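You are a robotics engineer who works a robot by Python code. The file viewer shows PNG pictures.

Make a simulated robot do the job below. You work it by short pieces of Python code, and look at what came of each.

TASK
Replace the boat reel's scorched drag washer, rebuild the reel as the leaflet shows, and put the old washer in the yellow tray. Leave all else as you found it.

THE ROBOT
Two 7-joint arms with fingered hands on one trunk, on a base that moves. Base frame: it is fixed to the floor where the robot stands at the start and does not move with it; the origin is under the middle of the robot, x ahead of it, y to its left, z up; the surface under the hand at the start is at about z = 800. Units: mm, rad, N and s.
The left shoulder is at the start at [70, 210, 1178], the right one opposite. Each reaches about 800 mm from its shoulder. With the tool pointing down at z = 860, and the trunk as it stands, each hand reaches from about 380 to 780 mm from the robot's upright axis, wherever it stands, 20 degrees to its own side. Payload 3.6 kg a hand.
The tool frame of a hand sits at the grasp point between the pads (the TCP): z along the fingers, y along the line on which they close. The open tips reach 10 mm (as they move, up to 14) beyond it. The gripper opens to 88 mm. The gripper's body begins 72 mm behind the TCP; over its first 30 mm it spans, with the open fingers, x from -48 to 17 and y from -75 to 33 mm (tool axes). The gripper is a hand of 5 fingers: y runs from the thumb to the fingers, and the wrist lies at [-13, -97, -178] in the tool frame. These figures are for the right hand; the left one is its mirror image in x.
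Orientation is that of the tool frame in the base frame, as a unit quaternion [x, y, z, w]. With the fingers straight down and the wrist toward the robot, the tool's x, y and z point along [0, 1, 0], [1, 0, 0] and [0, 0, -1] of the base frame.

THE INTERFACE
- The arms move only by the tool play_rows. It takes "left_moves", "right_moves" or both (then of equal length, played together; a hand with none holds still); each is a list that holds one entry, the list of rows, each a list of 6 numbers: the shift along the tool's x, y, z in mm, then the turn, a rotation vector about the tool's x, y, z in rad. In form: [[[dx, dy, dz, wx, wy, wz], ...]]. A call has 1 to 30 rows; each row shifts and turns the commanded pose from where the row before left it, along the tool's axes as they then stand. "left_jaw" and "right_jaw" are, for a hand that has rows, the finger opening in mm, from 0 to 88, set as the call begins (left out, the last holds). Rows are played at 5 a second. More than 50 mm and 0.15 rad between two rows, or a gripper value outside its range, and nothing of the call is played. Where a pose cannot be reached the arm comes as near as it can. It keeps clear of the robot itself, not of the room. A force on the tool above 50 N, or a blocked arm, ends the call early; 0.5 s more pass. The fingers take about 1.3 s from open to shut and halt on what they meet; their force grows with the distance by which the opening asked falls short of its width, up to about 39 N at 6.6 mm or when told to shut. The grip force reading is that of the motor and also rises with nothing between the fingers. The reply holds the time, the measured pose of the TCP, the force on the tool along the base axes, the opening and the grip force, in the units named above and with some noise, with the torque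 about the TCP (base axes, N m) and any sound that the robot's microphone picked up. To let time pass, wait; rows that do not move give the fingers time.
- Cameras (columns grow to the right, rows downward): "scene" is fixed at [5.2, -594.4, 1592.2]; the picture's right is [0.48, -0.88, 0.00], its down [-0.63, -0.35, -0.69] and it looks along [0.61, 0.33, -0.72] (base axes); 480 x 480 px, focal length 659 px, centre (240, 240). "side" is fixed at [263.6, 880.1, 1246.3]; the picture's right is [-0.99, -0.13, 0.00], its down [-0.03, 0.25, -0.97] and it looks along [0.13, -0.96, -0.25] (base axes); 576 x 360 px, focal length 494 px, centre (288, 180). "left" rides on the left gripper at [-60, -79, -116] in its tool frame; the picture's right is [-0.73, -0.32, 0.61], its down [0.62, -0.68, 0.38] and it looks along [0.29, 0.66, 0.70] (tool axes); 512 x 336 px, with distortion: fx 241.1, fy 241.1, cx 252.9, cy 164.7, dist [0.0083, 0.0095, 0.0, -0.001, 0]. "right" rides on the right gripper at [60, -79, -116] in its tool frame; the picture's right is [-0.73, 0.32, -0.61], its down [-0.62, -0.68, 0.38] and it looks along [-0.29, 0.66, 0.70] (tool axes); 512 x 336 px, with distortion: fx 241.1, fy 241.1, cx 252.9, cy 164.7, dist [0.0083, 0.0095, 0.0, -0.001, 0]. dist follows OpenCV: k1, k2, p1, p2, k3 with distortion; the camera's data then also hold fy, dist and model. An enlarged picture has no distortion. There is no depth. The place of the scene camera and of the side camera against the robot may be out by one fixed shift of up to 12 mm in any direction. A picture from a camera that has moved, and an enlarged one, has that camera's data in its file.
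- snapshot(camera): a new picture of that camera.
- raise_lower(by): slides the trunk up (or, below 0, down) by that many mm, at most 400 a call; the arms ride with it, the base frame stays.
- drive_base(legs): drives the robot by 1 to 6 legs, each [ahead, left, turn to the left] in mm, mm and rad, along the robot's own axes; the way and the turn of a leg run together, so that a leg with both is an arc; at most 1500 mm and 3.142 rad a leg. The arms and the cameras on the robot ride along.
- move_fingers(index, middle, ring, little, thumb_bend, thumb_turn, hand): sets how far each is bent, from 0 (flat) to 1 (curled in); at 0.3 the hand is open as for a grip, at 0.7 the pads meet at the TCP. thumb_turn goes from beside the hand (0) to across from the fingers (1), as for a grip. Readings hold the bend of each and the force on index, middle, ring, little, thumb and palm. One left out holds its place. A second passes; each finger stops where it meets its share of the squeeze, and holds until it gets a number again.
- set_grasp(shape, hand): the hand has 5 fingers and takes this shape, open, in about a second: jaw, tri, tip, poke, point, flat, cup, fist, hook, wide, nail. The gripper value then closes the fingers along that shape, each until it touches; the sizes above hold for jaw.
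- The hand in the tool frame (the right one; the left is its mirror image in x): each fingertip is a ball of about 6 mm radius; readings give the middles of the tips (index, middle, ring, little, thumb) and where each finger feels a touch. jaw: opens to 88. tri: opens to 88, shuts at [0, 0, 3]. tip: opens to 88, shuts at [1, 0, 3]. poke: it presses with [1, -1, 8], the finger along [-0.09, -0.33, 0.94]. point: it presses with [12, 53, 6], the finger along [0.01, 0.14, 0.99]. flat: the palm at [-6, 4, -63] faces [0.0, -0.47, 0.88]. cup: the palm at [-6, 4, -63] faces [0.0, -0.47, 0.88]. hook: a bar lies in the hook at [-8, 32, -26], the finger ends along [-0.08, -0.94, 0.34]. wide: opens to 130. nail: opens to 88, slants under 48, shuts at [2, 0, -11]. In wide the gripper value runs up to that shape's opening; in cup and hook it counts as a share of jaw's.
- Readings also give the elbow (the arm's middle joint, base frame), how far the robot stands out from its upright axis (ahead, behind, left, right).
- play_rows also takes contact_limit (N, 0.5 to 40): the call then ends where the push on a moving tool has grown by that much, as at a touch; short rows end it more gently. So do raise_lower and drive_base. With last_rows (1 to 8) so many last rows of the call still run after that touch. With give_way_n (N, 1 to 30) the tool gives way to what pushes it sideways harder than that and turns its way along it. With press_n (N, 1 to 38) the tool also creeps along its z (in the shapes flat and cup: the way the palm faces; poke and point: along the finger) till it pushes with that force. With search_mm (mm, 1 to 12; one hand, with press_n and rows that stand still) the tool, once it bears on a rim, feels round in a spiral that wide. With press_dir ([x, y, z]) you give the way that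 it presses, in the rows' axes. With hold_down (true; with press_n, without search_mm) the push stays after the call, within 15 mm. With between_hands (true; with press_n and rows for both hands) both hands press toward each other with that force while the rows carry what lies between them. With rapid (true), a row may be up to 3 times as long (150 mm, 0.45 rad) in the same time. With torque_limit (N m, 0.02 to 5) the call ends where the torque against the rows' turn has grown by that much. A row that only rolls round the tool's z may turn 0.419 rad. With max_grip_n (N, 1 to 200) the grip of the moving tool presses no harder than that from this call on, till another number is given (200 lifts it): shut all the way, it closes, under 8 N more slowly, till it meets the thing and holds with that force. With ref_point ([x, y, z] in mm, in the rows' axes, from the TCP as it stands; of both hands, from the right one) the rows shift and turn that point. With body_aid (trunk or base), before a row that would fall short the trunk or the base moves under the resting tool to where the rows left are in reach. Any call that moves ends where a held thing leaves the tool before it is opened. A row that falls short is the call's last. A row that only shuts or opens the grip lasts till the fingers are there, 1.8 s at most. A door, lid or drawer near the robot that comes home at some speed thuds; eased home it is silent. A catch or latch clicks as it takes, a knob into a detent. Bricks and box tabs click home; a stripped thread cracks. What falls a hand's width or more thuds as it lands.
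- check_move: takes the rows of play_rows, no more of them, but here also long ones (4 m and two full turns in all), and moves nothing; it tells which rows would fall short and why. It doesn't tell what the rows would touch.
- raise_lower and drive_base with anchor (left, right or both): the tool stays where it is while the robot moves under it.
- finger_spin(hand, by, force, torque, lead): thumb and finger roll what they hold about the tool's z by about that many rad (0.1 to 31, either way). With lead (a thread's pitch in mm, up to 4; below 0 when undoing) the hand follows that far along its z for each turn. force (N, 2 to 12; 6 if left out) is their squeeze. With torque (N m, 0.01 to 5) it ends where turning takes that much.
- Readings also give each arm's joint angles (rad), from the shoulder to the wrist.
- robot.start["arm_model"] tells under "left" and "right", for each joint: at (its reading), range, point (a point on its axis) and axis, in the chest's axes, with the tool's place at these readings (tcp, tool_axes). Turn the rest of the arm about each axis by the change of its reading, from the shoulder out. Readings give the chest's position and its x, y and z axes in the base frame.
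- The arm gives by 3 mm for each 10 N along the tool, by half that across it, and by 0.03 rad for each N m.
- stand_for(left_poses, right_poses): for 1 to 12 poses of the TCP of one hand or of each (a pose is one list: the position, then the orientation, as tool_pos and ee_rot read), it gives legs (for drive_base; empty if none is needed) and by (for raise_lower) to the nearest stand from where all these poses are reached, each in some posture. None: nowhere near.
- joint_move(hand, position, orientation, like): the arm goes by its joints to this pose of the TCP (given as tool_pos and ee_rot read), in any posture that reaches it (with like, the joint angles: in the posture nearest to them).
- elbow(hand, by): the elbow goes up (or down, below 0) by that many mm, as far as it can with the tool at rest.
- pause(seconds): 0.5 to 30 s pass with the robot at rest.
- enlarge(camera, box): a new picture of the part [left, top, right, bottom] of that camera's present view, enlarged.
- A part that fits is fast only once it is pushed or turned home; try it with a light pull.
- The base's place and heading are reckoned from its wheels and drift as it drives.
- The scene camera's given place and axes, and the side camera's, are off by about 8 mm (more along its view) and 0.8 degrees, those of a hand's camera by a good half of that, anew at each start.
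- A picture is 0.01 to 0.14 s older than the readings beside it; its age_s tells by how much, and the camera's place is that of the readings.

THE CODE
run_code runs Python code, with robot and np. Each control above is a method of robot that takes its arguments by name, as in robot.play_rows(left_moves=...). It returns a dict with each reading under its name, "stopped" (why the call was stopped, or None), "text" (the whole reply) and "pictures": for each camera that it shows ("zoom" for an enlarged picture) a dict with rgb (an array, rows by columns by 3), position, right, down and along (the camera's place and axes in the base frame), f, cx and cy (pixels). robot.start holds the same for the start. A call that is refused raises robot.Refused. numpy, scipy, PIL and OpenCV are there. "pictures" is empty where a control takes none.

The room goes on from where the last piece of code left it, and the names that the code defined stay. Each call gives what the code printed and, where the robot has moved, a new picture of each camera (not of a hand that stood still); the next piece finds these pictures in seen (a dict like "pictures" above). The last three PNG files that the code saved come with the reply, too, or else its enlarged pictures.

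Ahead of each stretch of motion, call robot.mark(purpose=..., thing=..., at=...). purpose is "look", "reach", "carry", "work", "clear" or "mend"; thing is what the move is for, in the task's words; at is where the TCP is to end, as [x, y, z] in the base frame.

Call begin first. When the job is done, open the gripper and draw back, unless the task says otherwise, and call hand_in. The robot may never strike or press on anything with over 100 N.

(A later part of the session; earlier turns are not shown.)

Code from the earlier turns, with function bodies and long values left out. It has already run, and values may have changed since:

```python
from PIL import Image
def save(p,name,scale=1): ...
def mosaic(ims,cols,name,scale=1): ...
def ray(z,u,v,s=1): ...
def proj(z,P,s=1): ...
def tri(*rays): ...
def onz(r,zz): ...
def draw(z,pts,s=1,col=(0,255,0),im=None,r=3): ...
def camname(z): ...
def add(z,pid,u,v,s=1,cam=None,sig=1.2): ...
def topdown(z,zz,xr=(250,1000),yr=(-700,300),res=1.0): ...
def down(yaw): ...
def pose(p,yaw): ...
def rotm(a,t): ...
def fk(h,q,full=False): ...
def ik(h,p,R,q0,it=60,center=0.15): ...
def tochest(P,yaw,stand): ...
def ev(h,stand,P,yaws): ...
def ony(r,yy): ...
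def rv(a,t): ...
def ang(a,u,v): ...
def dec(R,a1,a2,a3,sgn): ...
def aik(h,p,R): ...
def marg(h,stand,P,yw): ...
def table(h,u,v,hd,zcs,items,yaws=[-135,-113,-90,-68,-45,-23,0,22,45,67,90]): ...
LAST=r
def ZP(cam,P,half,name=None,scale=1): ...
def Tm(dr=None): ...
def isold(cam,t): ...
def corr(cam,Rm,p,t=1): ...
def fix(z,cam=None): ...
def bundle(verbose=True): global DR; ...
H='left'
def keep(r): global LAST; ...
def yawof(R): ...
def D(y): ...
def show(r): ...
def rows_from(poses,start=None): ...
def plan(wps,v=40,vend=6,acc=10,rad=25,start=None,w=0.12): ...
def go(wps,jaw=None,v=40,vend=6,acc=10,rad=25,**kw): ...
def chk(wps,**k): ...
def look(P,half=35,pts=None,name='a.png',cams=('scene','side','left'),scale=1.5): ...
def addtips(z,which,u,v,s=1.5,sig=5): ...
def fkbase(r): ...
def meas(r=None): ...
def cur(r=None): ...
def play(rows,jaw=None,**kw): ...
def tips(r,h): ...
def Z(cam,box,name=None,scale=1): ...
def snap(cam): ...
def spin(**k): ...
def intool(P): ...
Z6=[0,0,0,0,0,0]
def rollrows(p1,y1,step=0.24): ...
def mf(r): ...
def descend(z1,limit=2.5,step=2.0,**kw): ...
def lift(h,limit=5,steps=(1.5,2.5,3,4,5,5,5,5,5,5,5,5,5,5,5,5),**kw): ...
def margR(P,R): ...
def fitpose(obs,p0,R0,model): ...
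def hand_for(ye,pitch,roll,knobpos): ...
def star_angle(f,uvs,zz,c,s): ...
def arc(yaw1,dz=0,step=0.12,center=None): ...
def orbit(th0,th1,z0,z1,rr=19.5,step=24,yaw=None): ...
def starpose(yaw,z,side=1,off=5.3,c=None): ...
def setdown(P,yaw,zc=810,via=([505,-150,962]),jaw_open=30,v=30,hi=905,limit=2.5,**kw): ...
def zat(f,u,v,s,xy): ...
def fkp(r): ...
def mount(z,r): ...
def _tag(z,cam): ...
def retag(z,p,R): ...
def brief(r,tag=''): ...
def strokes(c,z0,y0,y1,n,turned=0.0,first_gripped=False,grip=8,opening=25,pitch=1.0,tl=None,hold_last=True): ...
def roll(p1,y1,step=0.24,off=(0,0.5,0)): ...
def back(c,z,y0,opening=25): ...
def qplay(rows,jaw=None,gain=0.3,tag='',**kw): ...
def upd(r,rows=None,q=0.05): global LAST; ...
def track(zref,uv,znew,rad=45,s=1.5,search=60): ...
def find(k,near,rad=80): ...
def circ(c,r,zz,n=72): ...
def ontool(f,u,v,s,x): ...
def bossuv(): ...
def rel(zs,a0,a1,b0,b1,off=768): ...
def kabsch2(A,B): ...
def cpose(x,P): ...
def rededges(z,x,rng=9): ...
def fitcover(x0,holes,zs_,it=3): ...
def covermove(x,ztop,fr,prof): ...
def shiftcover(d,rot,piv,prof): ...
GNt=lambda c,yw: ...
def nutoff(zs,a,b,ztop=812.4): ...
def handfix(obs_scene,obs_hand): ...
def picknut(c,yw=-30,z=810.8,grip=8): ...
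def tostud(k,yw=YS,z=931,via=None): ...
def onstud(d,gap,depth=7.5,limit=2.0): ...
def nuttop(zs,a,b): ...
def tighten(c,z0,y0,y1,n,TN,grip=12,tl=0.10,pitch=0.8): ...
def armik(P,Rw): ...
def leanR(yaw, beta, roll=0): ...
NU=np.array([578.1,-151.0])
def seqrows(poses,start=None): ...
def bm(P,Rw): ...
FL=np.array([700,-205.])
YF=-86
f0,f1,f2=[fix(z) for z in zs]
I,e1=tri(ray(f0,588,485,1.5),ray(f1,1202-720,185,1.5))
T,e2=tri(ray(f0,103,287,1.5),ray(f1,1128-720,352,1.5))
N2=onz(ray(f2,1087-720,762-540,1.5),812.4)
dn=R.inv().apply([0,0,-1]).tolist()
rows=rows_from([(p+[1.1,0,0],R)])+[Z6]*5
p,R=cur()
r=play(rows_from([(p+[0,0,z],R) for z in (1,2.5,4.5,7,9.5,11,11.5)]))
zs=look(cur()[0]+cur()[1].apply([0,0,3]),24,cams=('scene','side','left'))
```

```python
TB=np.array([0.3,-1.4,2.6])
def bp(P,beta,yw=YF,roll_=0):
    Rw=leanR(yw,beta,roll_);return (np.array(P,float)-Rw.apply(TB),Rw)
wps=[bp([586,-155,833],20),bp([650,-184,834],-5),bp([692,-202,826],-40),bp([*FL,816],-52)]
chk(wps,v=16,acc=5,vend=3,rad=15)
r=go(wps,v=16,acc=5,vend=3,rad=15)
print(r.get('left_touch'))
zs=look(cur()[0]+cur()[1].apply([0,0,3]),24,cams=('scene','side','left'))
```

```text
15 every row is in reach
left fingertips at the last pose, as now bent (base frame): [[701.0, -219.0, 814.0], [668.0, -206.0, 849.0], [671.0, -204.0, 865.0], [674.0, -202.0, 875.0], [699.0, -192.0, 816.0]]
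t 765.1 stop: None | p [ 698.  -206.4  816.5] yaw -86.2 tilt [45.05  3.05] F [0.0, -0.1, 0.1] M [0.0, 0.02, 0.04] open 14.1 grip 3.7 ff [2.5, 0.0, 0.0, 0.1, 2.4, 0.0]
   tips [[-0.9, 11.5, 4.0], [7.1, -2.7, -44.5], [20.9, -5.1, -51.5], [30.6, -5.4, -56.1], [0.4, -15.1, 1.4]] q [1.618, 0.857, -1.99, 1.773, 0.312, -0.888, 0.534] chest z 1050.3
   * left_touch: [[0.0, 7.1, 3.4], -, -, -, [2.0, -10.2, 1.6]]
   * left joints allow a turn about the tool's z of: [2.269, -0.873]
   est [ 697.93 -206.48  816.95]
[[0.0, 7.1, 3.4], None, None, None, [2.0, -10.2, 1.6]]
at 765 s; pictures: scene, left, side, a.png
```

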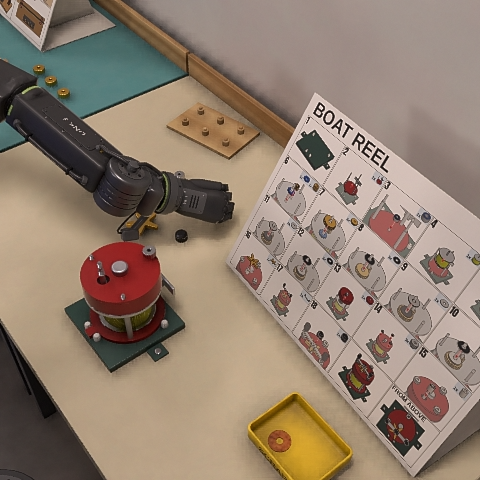

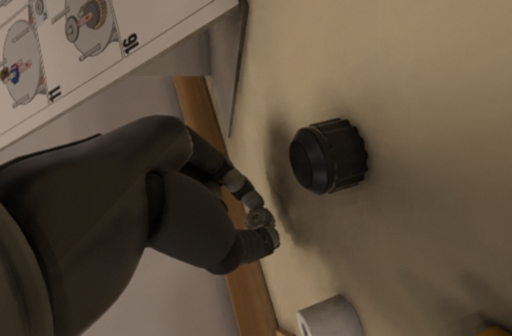

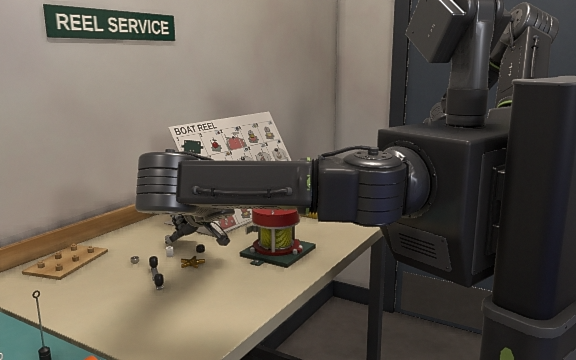

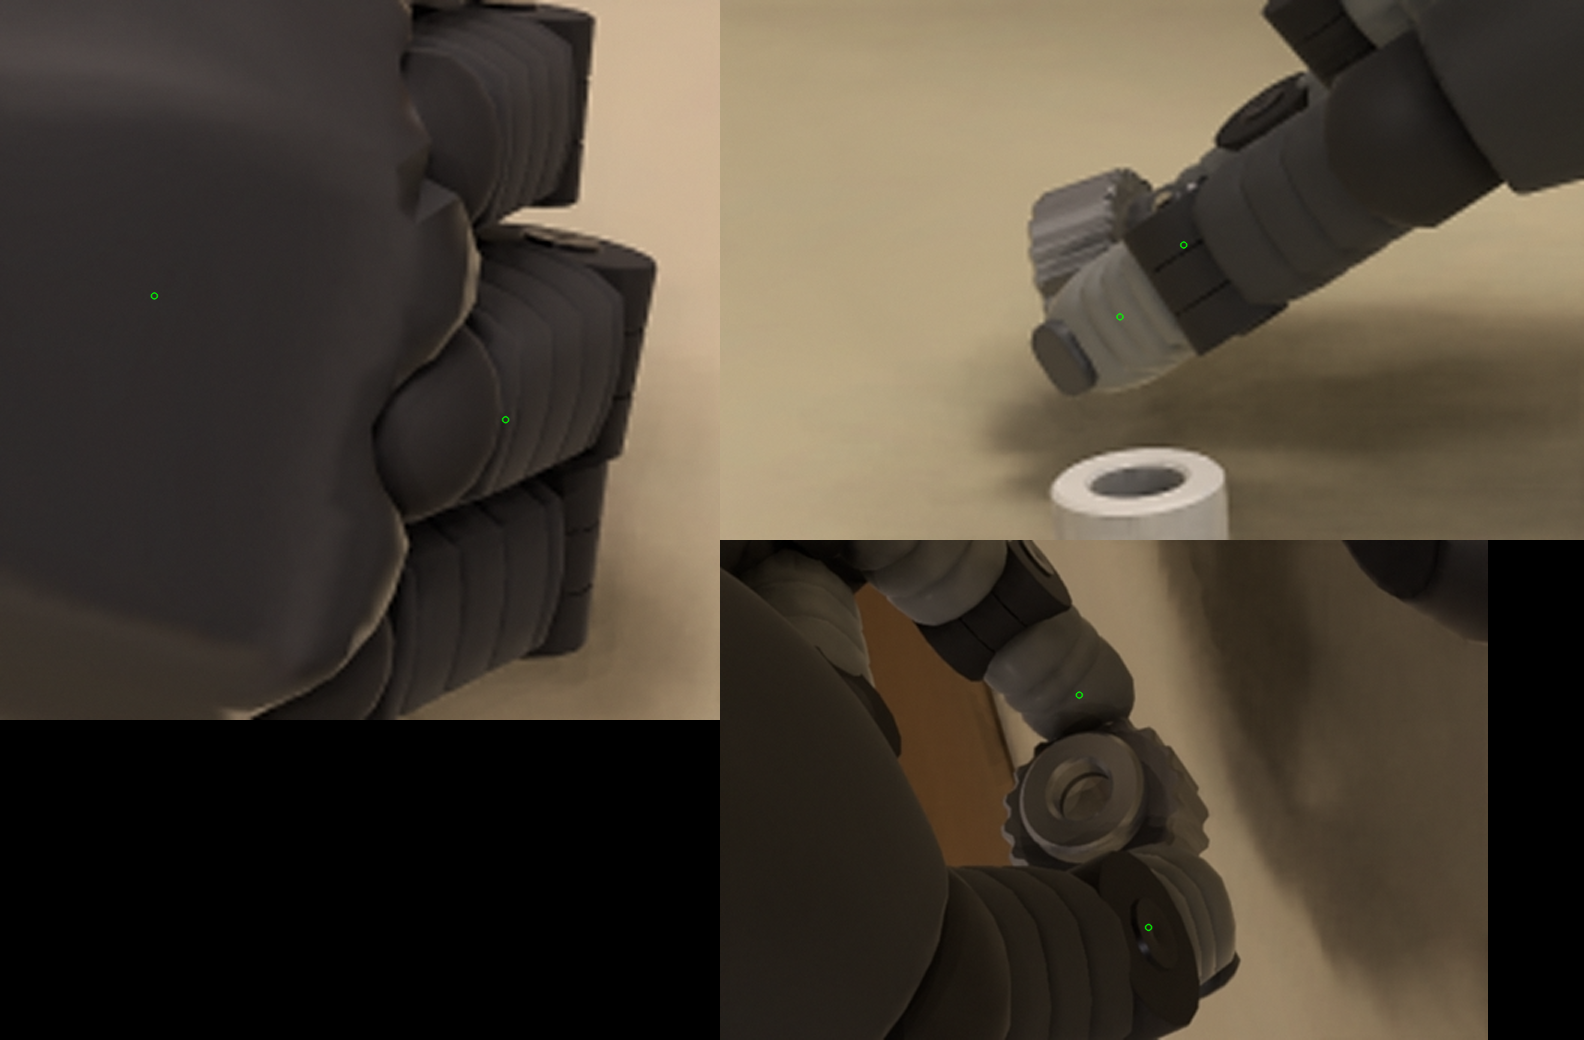

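```python
p,R=cur();C=p+R.apply([-60,-79,-116]);print(C)
z=ZP('side',(C+p)/2,70);f=fix(z)
pts=[C,[C[0],C[1],800.4],[C[0],C[1],810.4]]
Image.fromarray(draw(f,np.array(pts),2.2,(255,0,255))).save('a.png')
```

```text
[ 564.46 -136.49  841.1 ]
at 765 s; pictures: a.png
```

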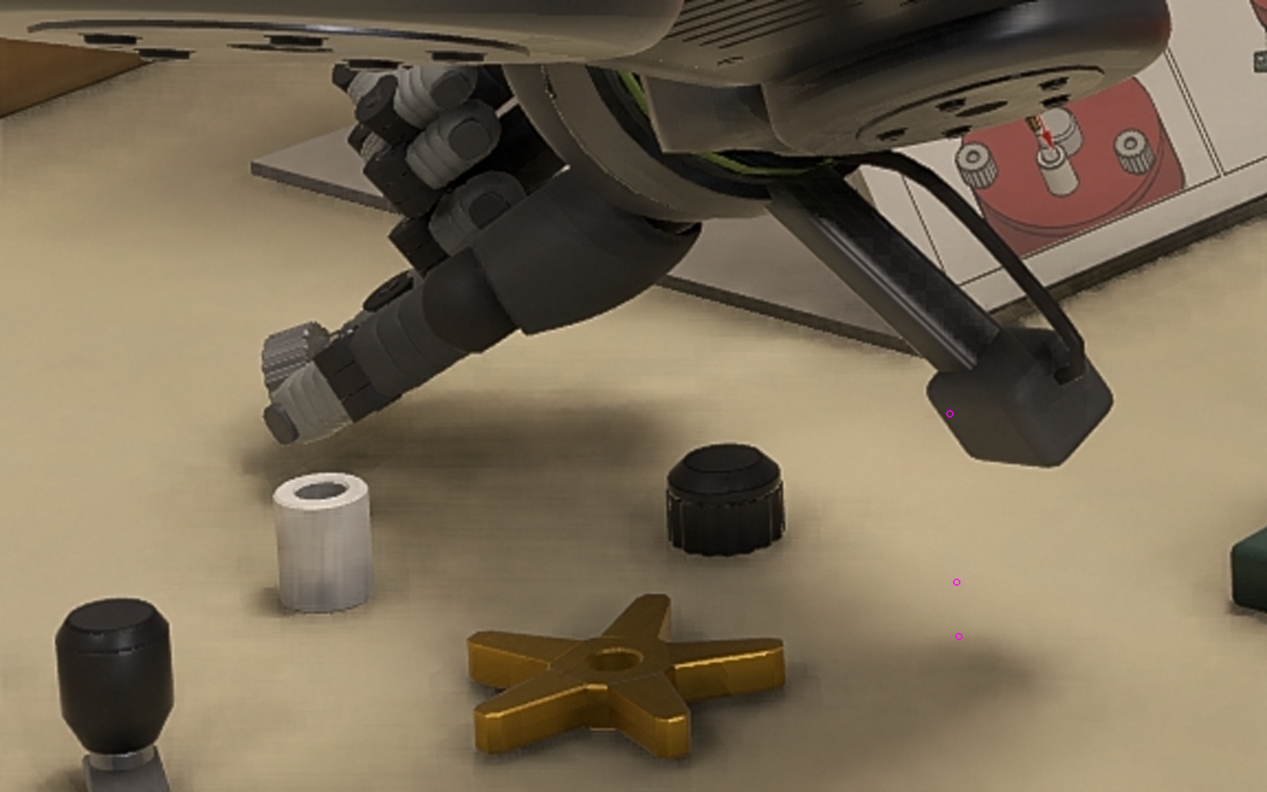

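```python
wps=[bp([702,-205,815],-54),bp([704,-205,813.3],-56),bp([705,-205,812],-57),bp([705,-205,811],-57),bp([704.7,-205,810.2],-57),bp([704.2,-205,809.5],-57),bp([703.6,-205,808.8],-57),bp([703,-205,808.2],-57)]
r=play(rows_from(wps),contact_limit=2.0)
print(r.get('left_touch'))
zs=look(cur()[0]+cur()[1].apply([0,0,3]),24,cams=('side','left'))
```

```text
t 767.1 stop: None | p [ 700.7 -206.9  808.7] yaw -86.1 tilt [47.81  3.39] F [0.9, -0.5, 0.8] M [-0.02, -0.05, -0.01] open 14.4 grip 3.1 ff [2.5, 0.0, 0.0, 0.1, 2.4, 0.0]
   tips [[-0.9, 11.5, 4.0], [7.1, -2.7, -44.5], [20.9, -5.1, -51.5], [30.6, -5.4, -56.1], [-0.4, -15.9, 2.2]] q [1.569, 0.836, -1.991, 1.765, 0.187, -0.939, 0.571] chest z 1050.3
   * left_touch: [[-0.1, 7.7, 2.9], -, -, -, [0.7, -9.9, 1.6]]
   * left joints allow a turn about the tool's z of: [2.269, -2.269]
   est [ 700.74 -206.68  809.12]
[[-0.1, 7.7, 2.9], None, None, None, [0.7, -9.9, 1.6]]
at 767 s; pictures: scene, left, side, a.png
```

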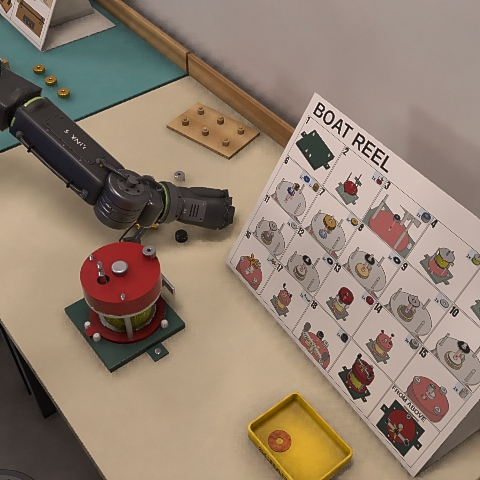

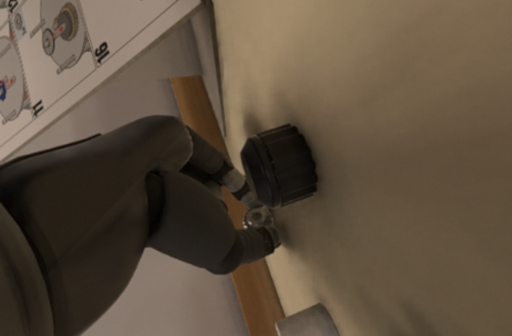

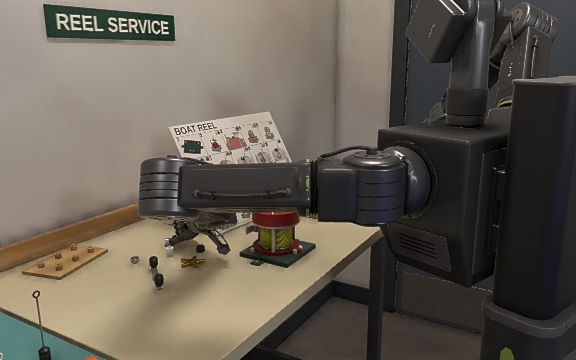

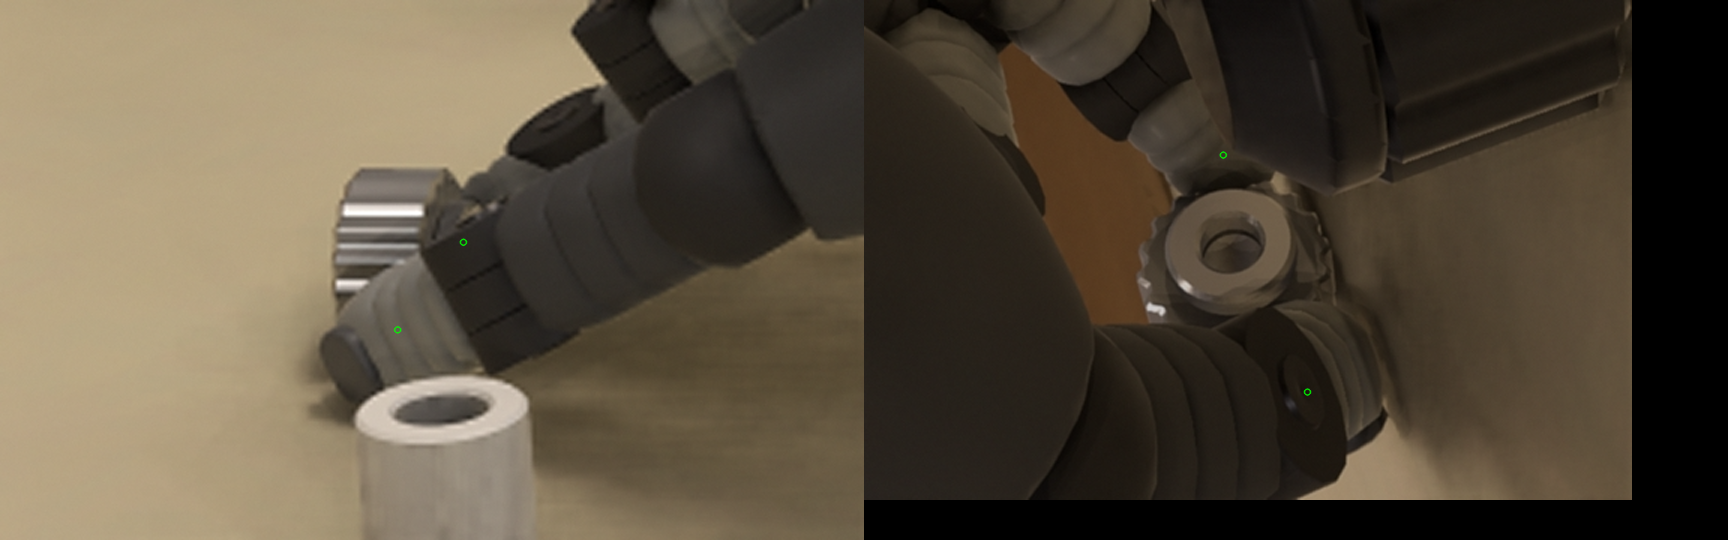

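```python
robot.mark(purpose='mend',thing='dropped thumb nut (new grip for the second quarter turn)',at=[707,-205,813])
p,R=cur();B=p+R.apply(TB);print(B)
wps=[(p,R)]+[bp(B+np.array([3.2,0.2,3.0])*min(1,s*2.2),-57+67*s) for s in (0.03,0.1,0.2,0.3,0.4,0.5,0.6,0.7,0.8,0.9,0.97,1)]
r=play(rows_from(wps),jaw=24)
zs=look(cur()[0]+cur()[1].apply([0,0,3]),24,cams=('scene','side','left'))
```

```text
[ 702.98 -205.12  807.96]
t 771.1 stop: None | p [ 707.9 -205.9  814.2] yaw -86.0 tilt [-9.79 -0.8 ] F [0.9, -0.2, 0.7] M [0.02, 0.0, -0.02] open 25.3 grip 0.0 ff [0.0, 0.1, 0.0, 0.1, 0.1, 0.0]
   tips [[-0.3, 18.4, 2.8], [7.0, -3.5, -39.4], [21.3, -6.8, -46.8], [30.4, -6.5, -52.7], [-0.5, -18.4, 2.0]] q [1.531, 0.742, -1.731, 0.963, 2.196, -0.949, -0.688] chest z 1050.5
   * left joints allow a turn about the tool's z of: [0.349, -2.094]
   est [ 706.93 -206.17  813.78]
at 771 s; pictures: scene, left, side, a.png
```

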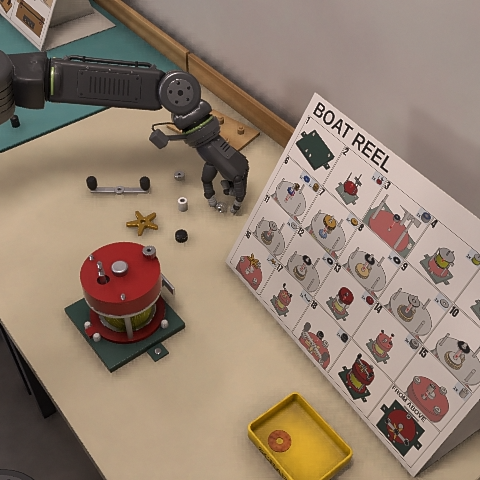

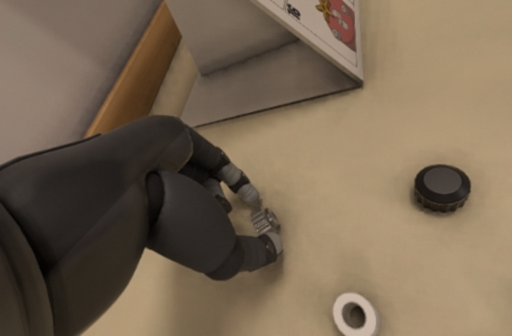

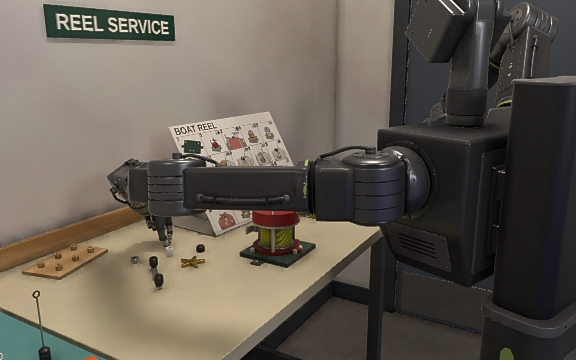

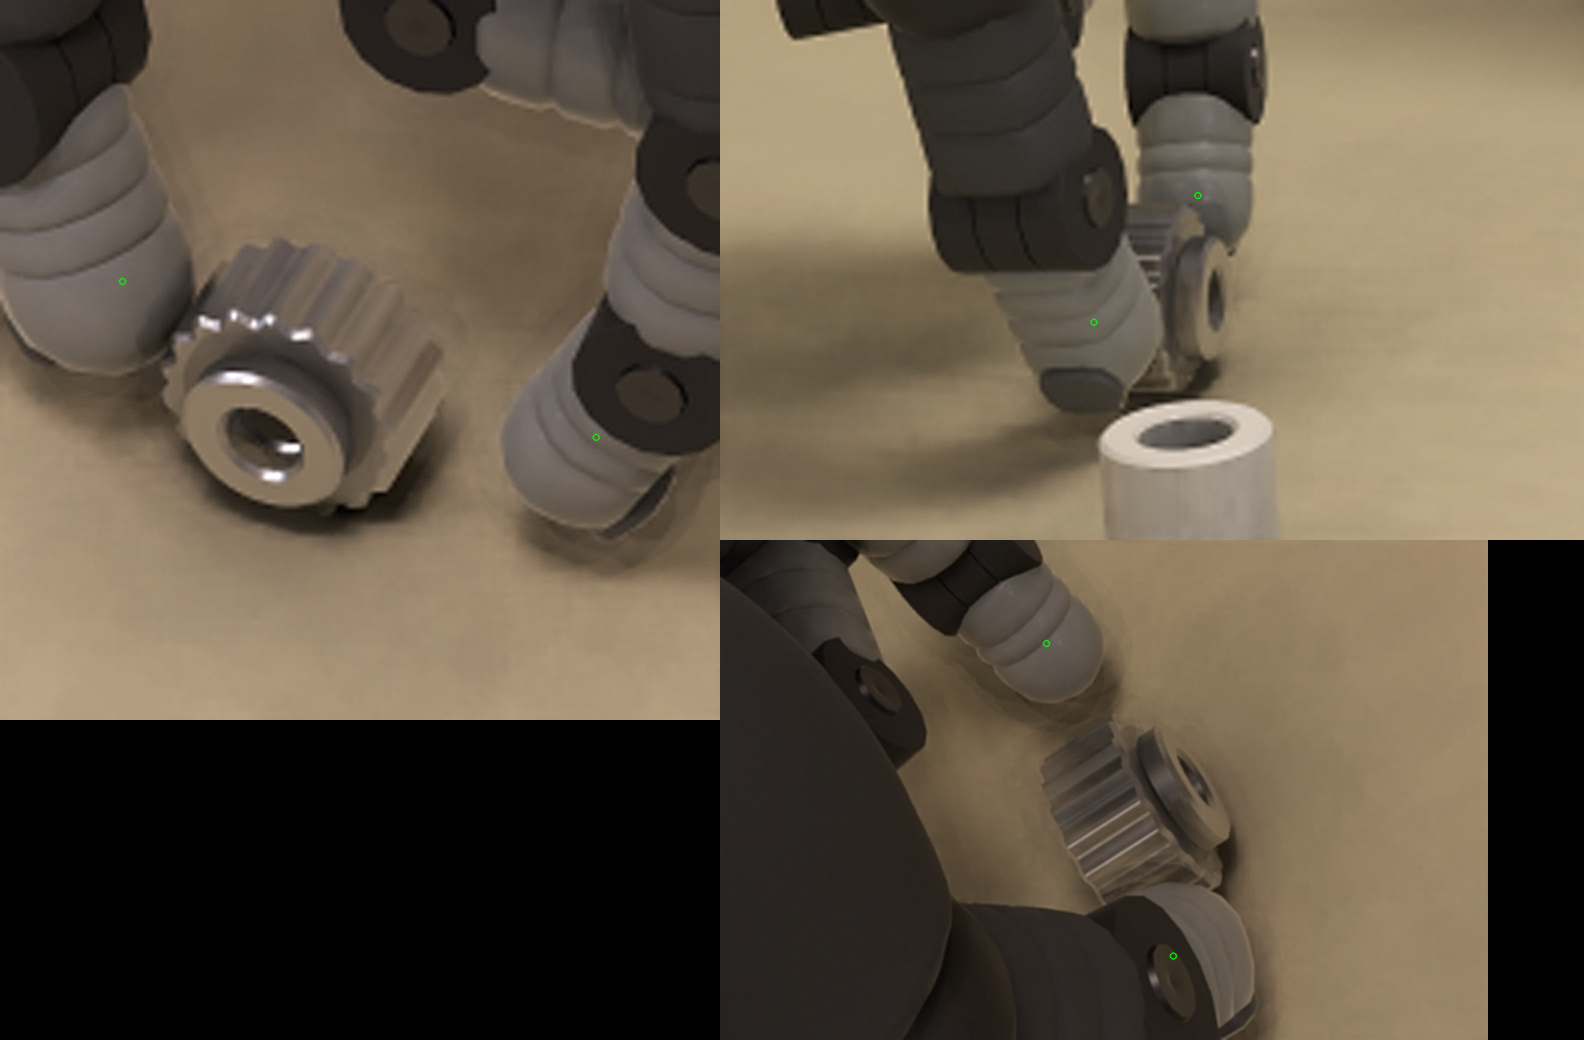

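```python
f0,f1,f2=[fix(z) for z in zs]
I,e1=tri(ray(f0,577,455,1.5),ray(f1,1195-720,200,1.5));T,e2=tri(ray(f0,101,285,1.5),ray(f1,1092-720,330,1.5))
print(I,e1,intool(I));print(T,e2,intool(T));print('mid',(I+T)/2,'est',tips(LAST,H)[[0,4]])
N1,e=tri(ray(f0,263,438,1.5),ray(f1,1216-720,298,1.5));N2,e2=tri(ray(f0,263,438,1.5),ray(f2,1191-720,778-540,1.5));print(N1,e,N2,e2)
a=onz(ray(f0,270,315,1.5),818.4);b=onz(ray(f0,313,247,1.5),818.4);print(a,b,np.degrees(np.arctan2(*(b-a)[1::-1])))
a=onz(ray(f2,1068-720,850-540,1.5),818.4);b=onz(ray(f2,1140-720,803-540,1.5),818.4);print(a,b,np.degrees(np.arctan2(*(a-b)[1::-1])))
```

```text
[ 706.81 -223.67  810.46] [0.77, 0.77] [-0.74 17.44  3.52]
[ 704.32 -186.46  811.52] [0.19, 0.19] [ -0.81 -19.85   2.42]
mid [ 705.57 -205.06  810.99] est [[ 707.44 -224.58  811.09]
 [ 704.8  -187.88  811.89]]
[ 698.01 -202.91  808.96] [0.12, 0.12] [ 697.87 -203.35  809.76] [0.35, 0.35]
[ 700.83 -202.12  818.4 ] [ 708.31 -201.46  818.4 ] 5.061286859247827
[ 708.88 -198.27  818.4 ] [ 700.99 -199.04  818.4 ] 5.547814669188156
at 771 s; pictures: none, as the robot has not moved
```

```python
p,R=cur()
r=play(rows_from([(p+[0.3,1.2,-0.5],R),(p+[0.6,2.0,-1.0],R)])+[Z6]*5,jaw=12.5,max_grip_n=3.5)
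print(r.get('left_touch'))
zs=look(cur()[0]+cur()[1].apply([0,0,3]),24,cams=('scene','side','left'))
```

```text
t 773.0 stop: None | p [ 707.7 -205.2  812.2] yaw -85.9 tilt [-9.68 -0.81] F [-0.1, 0.2, 0.1] M [-0.02, -0.02, -0.03] open 11.7 grip 1.6 ff [2.9, 0.1, 0.0, 0.0, 2.8, 0.1]
   tips [[-0.3, 12.4, 4.2], [6.6, -3.6, -43.6], [21.5, -5.0, -50.7], [31.2, -7.2, -55.0], [0.0, -15.3, 3.3]] q [1.529, 0.744, -1.73, 0.962, 2.196, -0.949, -0.691] chest z 1050.5
   * left_mean force: [0.21, -0.16, -0.11]
   * left_touch: [[-1.1, 7.8, 2.8], -, -, -, [0.3, -9.8, 2.8]]
   * right_mean force: [-0.06, -0.21, -0.08]
   * left joints allow a turn about the tool's z of: [0.349, -2.094]
   est [ 707.58 -204.46  812.62]
[[-1.1, 7.8, 2.8], None, None, None, [0.3, -9.8, 2.8]]
at 773 s; pictures: scene, left, side, a.png
```

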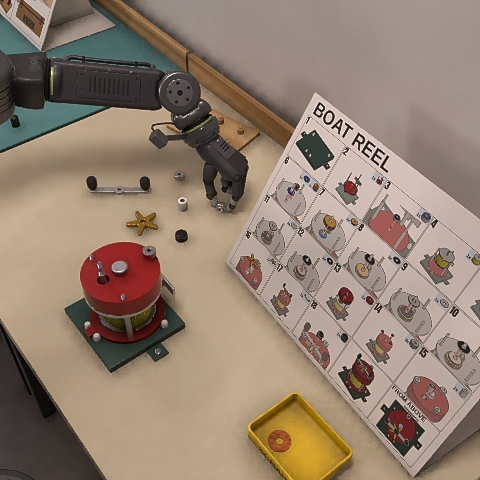

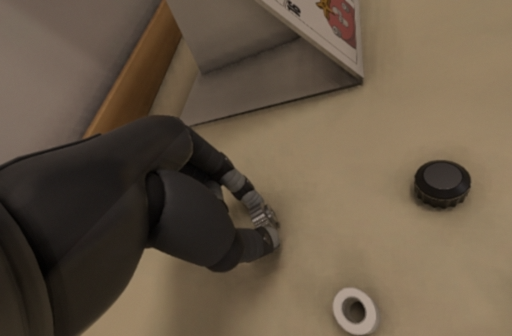

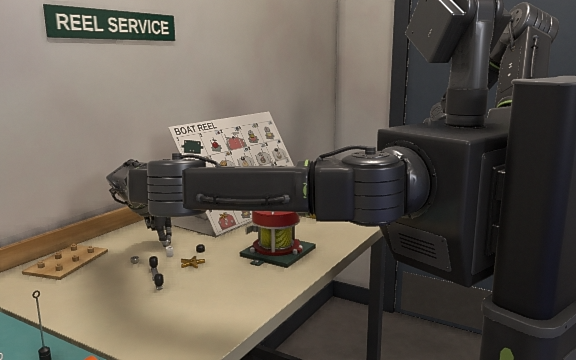

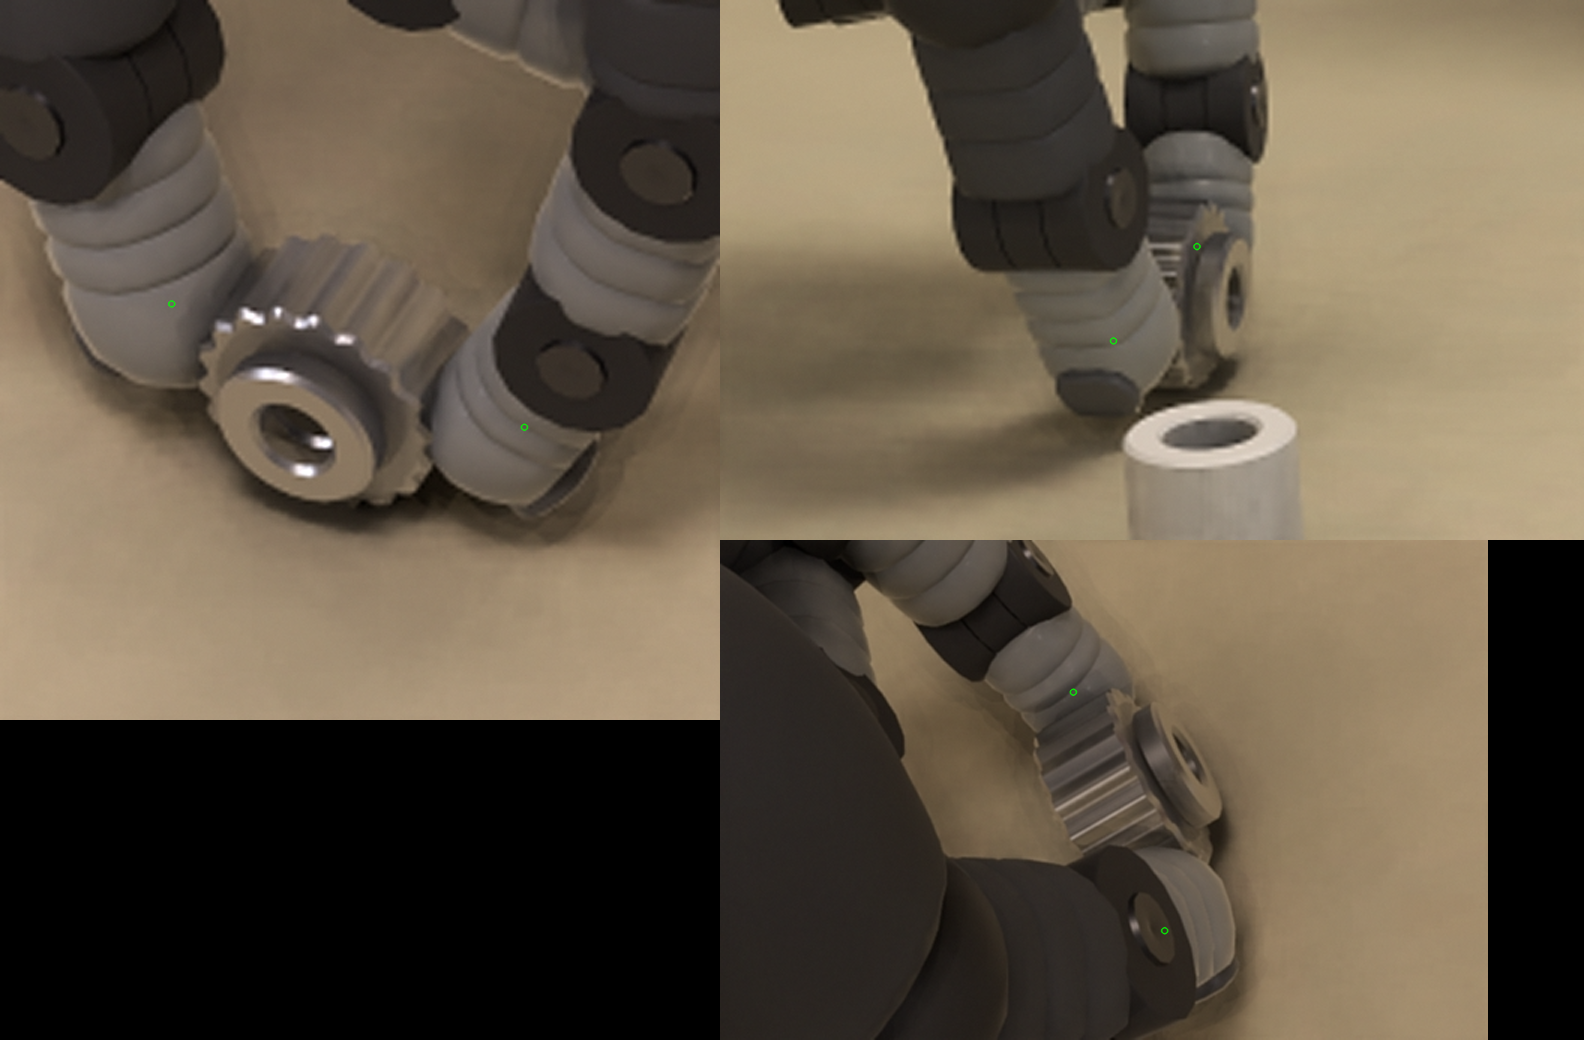

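```python
robot.mark(purpose='mend',thing='dropped thumb nut (stand it neck down)',at=[701,-207,809])
p,R=cur();B=p+R.apply(TB);print(B)
wps=[bp(B+[0,0,1.5],10),bp(B+[0,0,3.5],8)]+[bp([B[0],B[1],814],10-66*s) for s in (0.1,0.2,0.3,0.4,0.5,0.6,0.7,0.8,0.9)]+[bp([B[0],B[1],813],-54),bp([B[0],B[1],812],-56)]
r=play(rows_from(wps))
wps=[bp([B[0]+dx,B[1]+0.07*dx,z],-56) for dx,z in ((0,811),(-0.3,810.2),(-0.8,809.6),(-1.6,809.1),(-2.4,808.6),(-3.2,808.1))]
r=play(rows_from(wps),contact_limit=2.0)
print(r.get('left_touch'))
zs=look(cur()[0]+cur()[1].apply([0,0,3]),24,cams=('side','left'))
```

```text
[ 707.33 -203.08  810.  ]
t 776.3 stop: None | p [ 703.3 -204.9  812.9] yaw -86.0 tilt [47.3   3.33] F [0.6, -1.2, -0.2] M [-0.01, -0.02, 0.0] open 13.4 grip 3.9 ff [2.5, 0.0, 0.0, 0.0, 2.5, 0.0]
   tips [[-0.2, 11.7, 2.7], [7.6, -2.7, -43.0], [20.8, -5.5, -49.2], [29.6, -5.5, -54.8], [0.0, -15.3, 3.3]] q [1.66, 0.824, -2.094, 1.763, 0.222, -0.902, 0.63] chest z 1050.3
   * left_touch: [[-0.9, 8.1, 3.2], -, -, -, [0.0, -10.7, 2.8]]
   * left joints allow a turn about the tool's z of: [2.269, -0.873]
   est [ 704.56 -204.72  813.11]
t 777.6 stop: stopped in row 4 (left hand): the force on the tool changed by as much as was asked; the commanded pose now lies on the row's line, as far along as the tool got | p [ 706.3 -205.3  811.3] yaw -86.0 tilt [47.3   3.33] F [-0.1, 0.8, 2.1] M [-0.02, -0.01, 0.01] open 13.2 grip 2.9 ff [2.8, 0.1, 0.0, 0.0, 3.5, 0.0]
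   tips [[-1.3, 12.1, 4.1], [7.7, -2.5, -44.3], [20.8, -5.7, -49.3], [31.0, -6.0, -54.9], [0.1, -14.8, 3.4]] q [1.653, 0.822, -2.093, 1.756, 0.218, -0.897, 0.63] chest z 1050.3
   * left_touch: [[-0.7, 8.0, 2.5], -, -, -, [0.1, -10.1, 2.7]]
   * left joints allow a turn about the tool's z of: [2.269, -0.873]
   * stopped in row 4 (left hand): the force on the tool changed by as much as was asked; the commanded pose now lies on the row's line, as far along as the tool got
   est [ 706.3 -205.3  811.3]
[[-0.7, 8.0, 2.5], None, None, None, [0.1, -10.1, 2.7]]
at 778 s; pictures: scene, left, side, a.png
```

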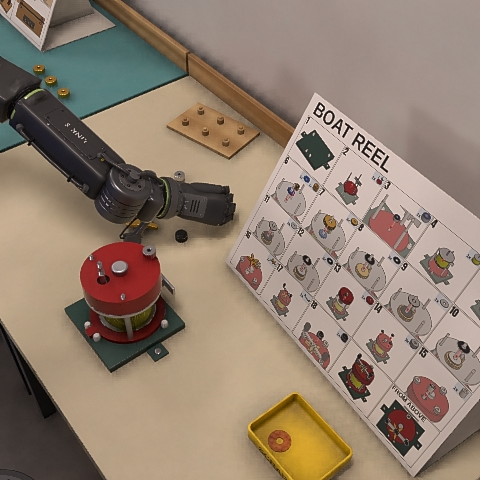

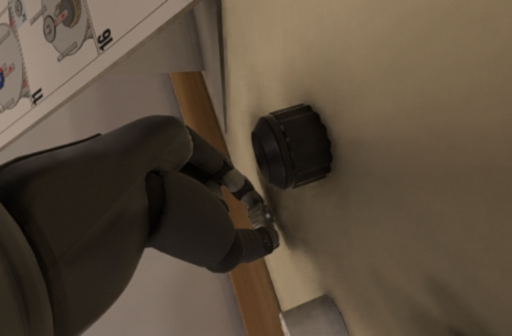

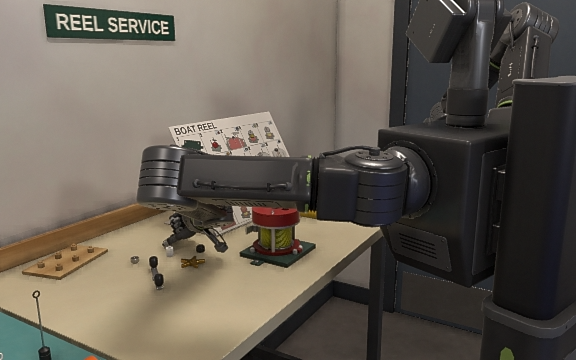

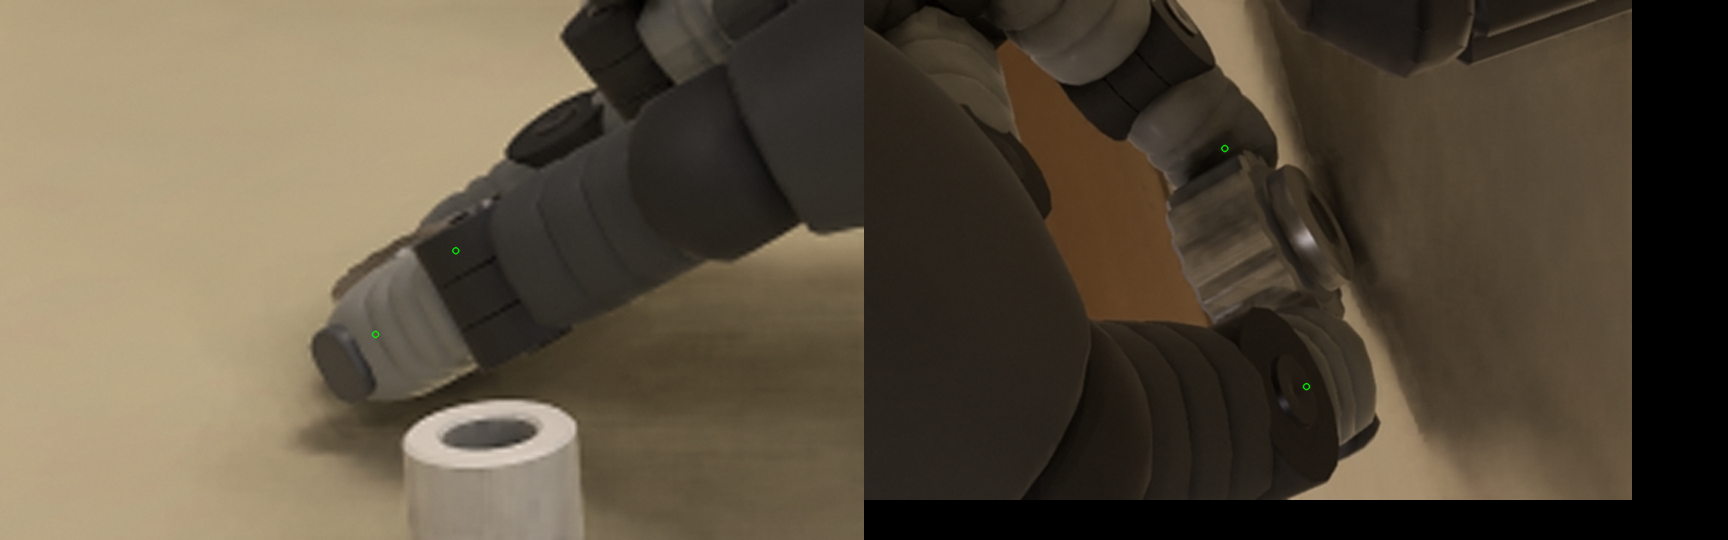

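```python
p,R=cur()
r=play(rows_from([(p+[dx,0.07*dx,dz],R) for dx,dz in ((-0.9,0),(-1.8,-0.2),(-2.6,-0.7),(-3.3,-1.2),(-3.6,-1.5))]),contact_limit=3.0)
print(r.get('left_touch'))
zs=look(cur()[0]+cur()[1].apply([0,0,3]),24,cams=('side','left'))
```

```text
t 778.8 stop: None | p [ 702.4 -204.7  809.7] yaw -86.0 tilt [47.3   3.33] F [0.0, -0.2, 0.4] M [-0.03, 0.01, -0.01] open 13.3 grip 2.9 ff [2.8, 0.0, 0.0, 0.0, 2.4, 0.0]
   tips [[0.5, 11.9, 4.5], [7.7, -2.5, -44.3], [20.8, -5.7, -49.3], [31.0, -6.0, -54.9], [0.0, -14.5, 2.4]] q [1.649, 0.826, -2.091, 1.768, 0.211, -0.909, 0.635] chest z 1050.3
   * left_touch: [[-0.2, 8.0, 3.0], -, -, -, [0.2, -9.5, 2.8]]
   * left joints allow a turn about the tool's z of: [2.269, -0.698]
   est [ 702.56 -205.16  809.75]
[[-0.2, 8.0, 3.0], None, None, None, [0.2, -9.5, 2.8]]
at 779 s; pictures: scene, left, side, a.png
```

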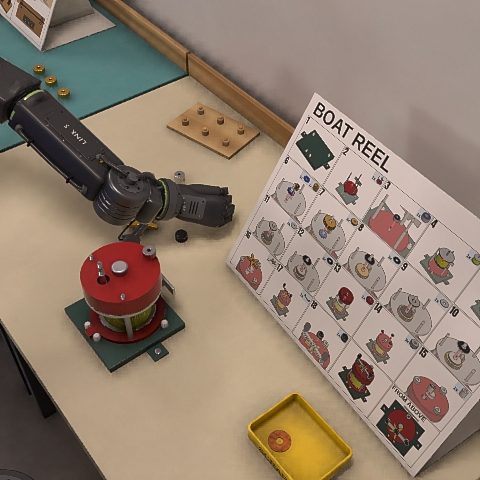

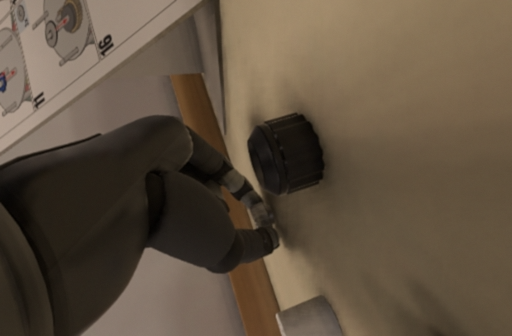

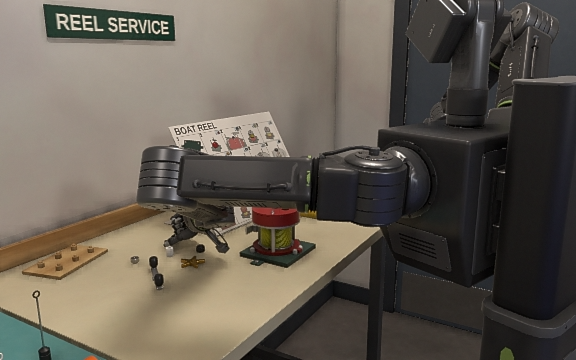

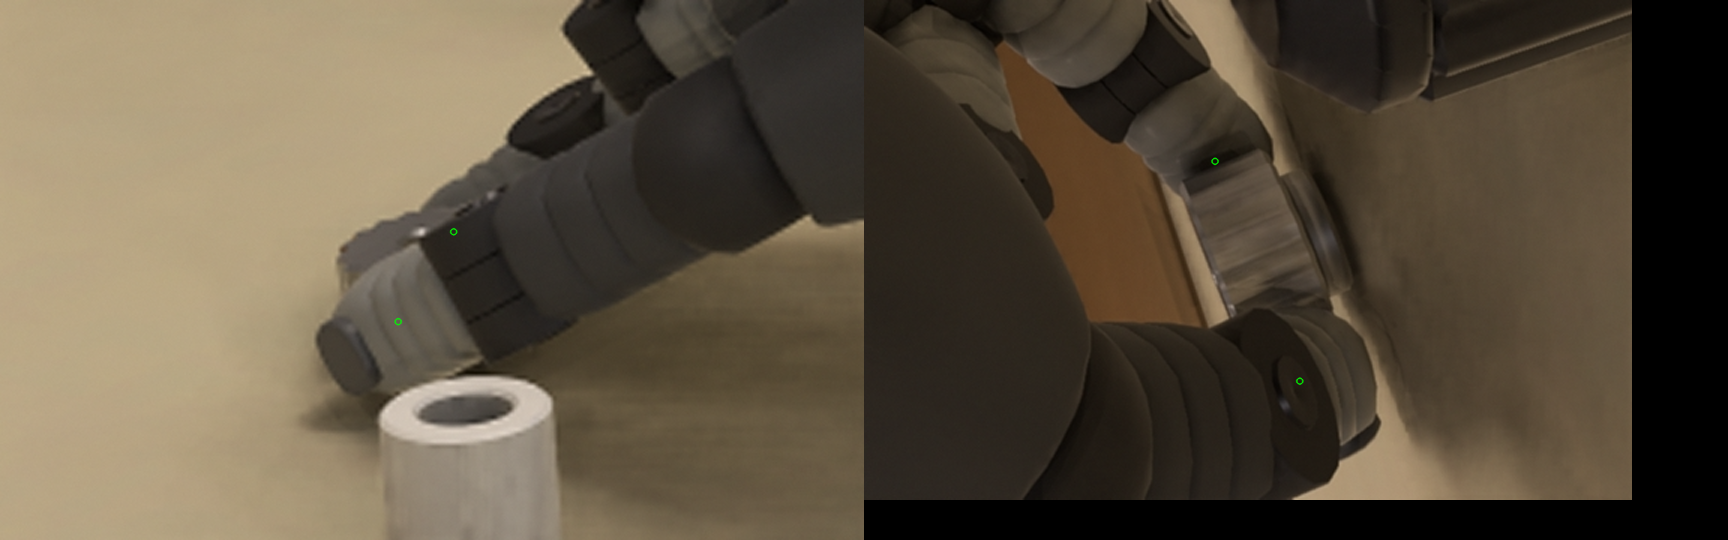

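```python
robot.mark(purpose='mend',thing='dropped thumb nut (let go, upright hand)',at=[704,-203,828])
p,R=cur();B=p+R.apply(TB);print(B)
poses=[(p,R),(p,R)]+plan([bp(B+[0,0,8],-46),bp([B[0],B[1],824],-18,-66),(np.r_[B[:2],828],D(-30))],v=30,acc=8,vend=5,rad=10)
print(len(poses))
r=play(rows_from(poses),jaw=34)
r=robot.set_grasp(shape='tri',hand='left');upd(r,[]);show(r)
zs=look(np.r_[B[:2],810],26,cams=('scene','side','left'))
```

```text
[ 704.78 -203.6   808.55]
18
t 783.8 stop: None | p [ 704.3 -203.1  827.6] yaw -30.2 tilt [0.2  0.11] F [-0.2, -0.1, -0.1] M [0.02, 0.0, 0.01] open 35.2 grip 0.1 ff [0.0, 0.0, 0.0, 0.1, 0.1, 0.1]
   tips [[0.0, 23.1, 3.4], [5.9, -3.3, -39.8], [21.0, -6.9, -45.0], [29.8, -6.5, -51.9], [-0.3, -24.3, 4.0]] q [1.71, 0.796, -1.918, 1.503, 1.077, -0.99, 1.161] chest z 1050.3
   * left joints allow a turn about the tool's z of: [1.571, -1.222]
   est [ 704.59 -203.4   827.84]
t 784.7 stop: None | p [ 704.2 -203.   827.4] yaw -30.2 tilt [0.2  0.11] F [-0.1, 0.7, -0.6] M [-0.02, 0.01, -0.02] open 81.6 grip 0.0 ff [0.0, 0.1, 0.1, 0.0, 0.0, 0.0]
   tips [[-6.9, 48.4, 1.9], [8.1, 47.0, 3.8], [21.0, -6.9, -45.0], [29.8, -6.5, -51.9], [-0.7, -49.7, 0.6]] q [1.71, 0.796, -1.918, 1.503, 1.077, -0.99, 1.162] chest z 1050.3
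at 785 s; pictures: scene, left, side, a.png
```

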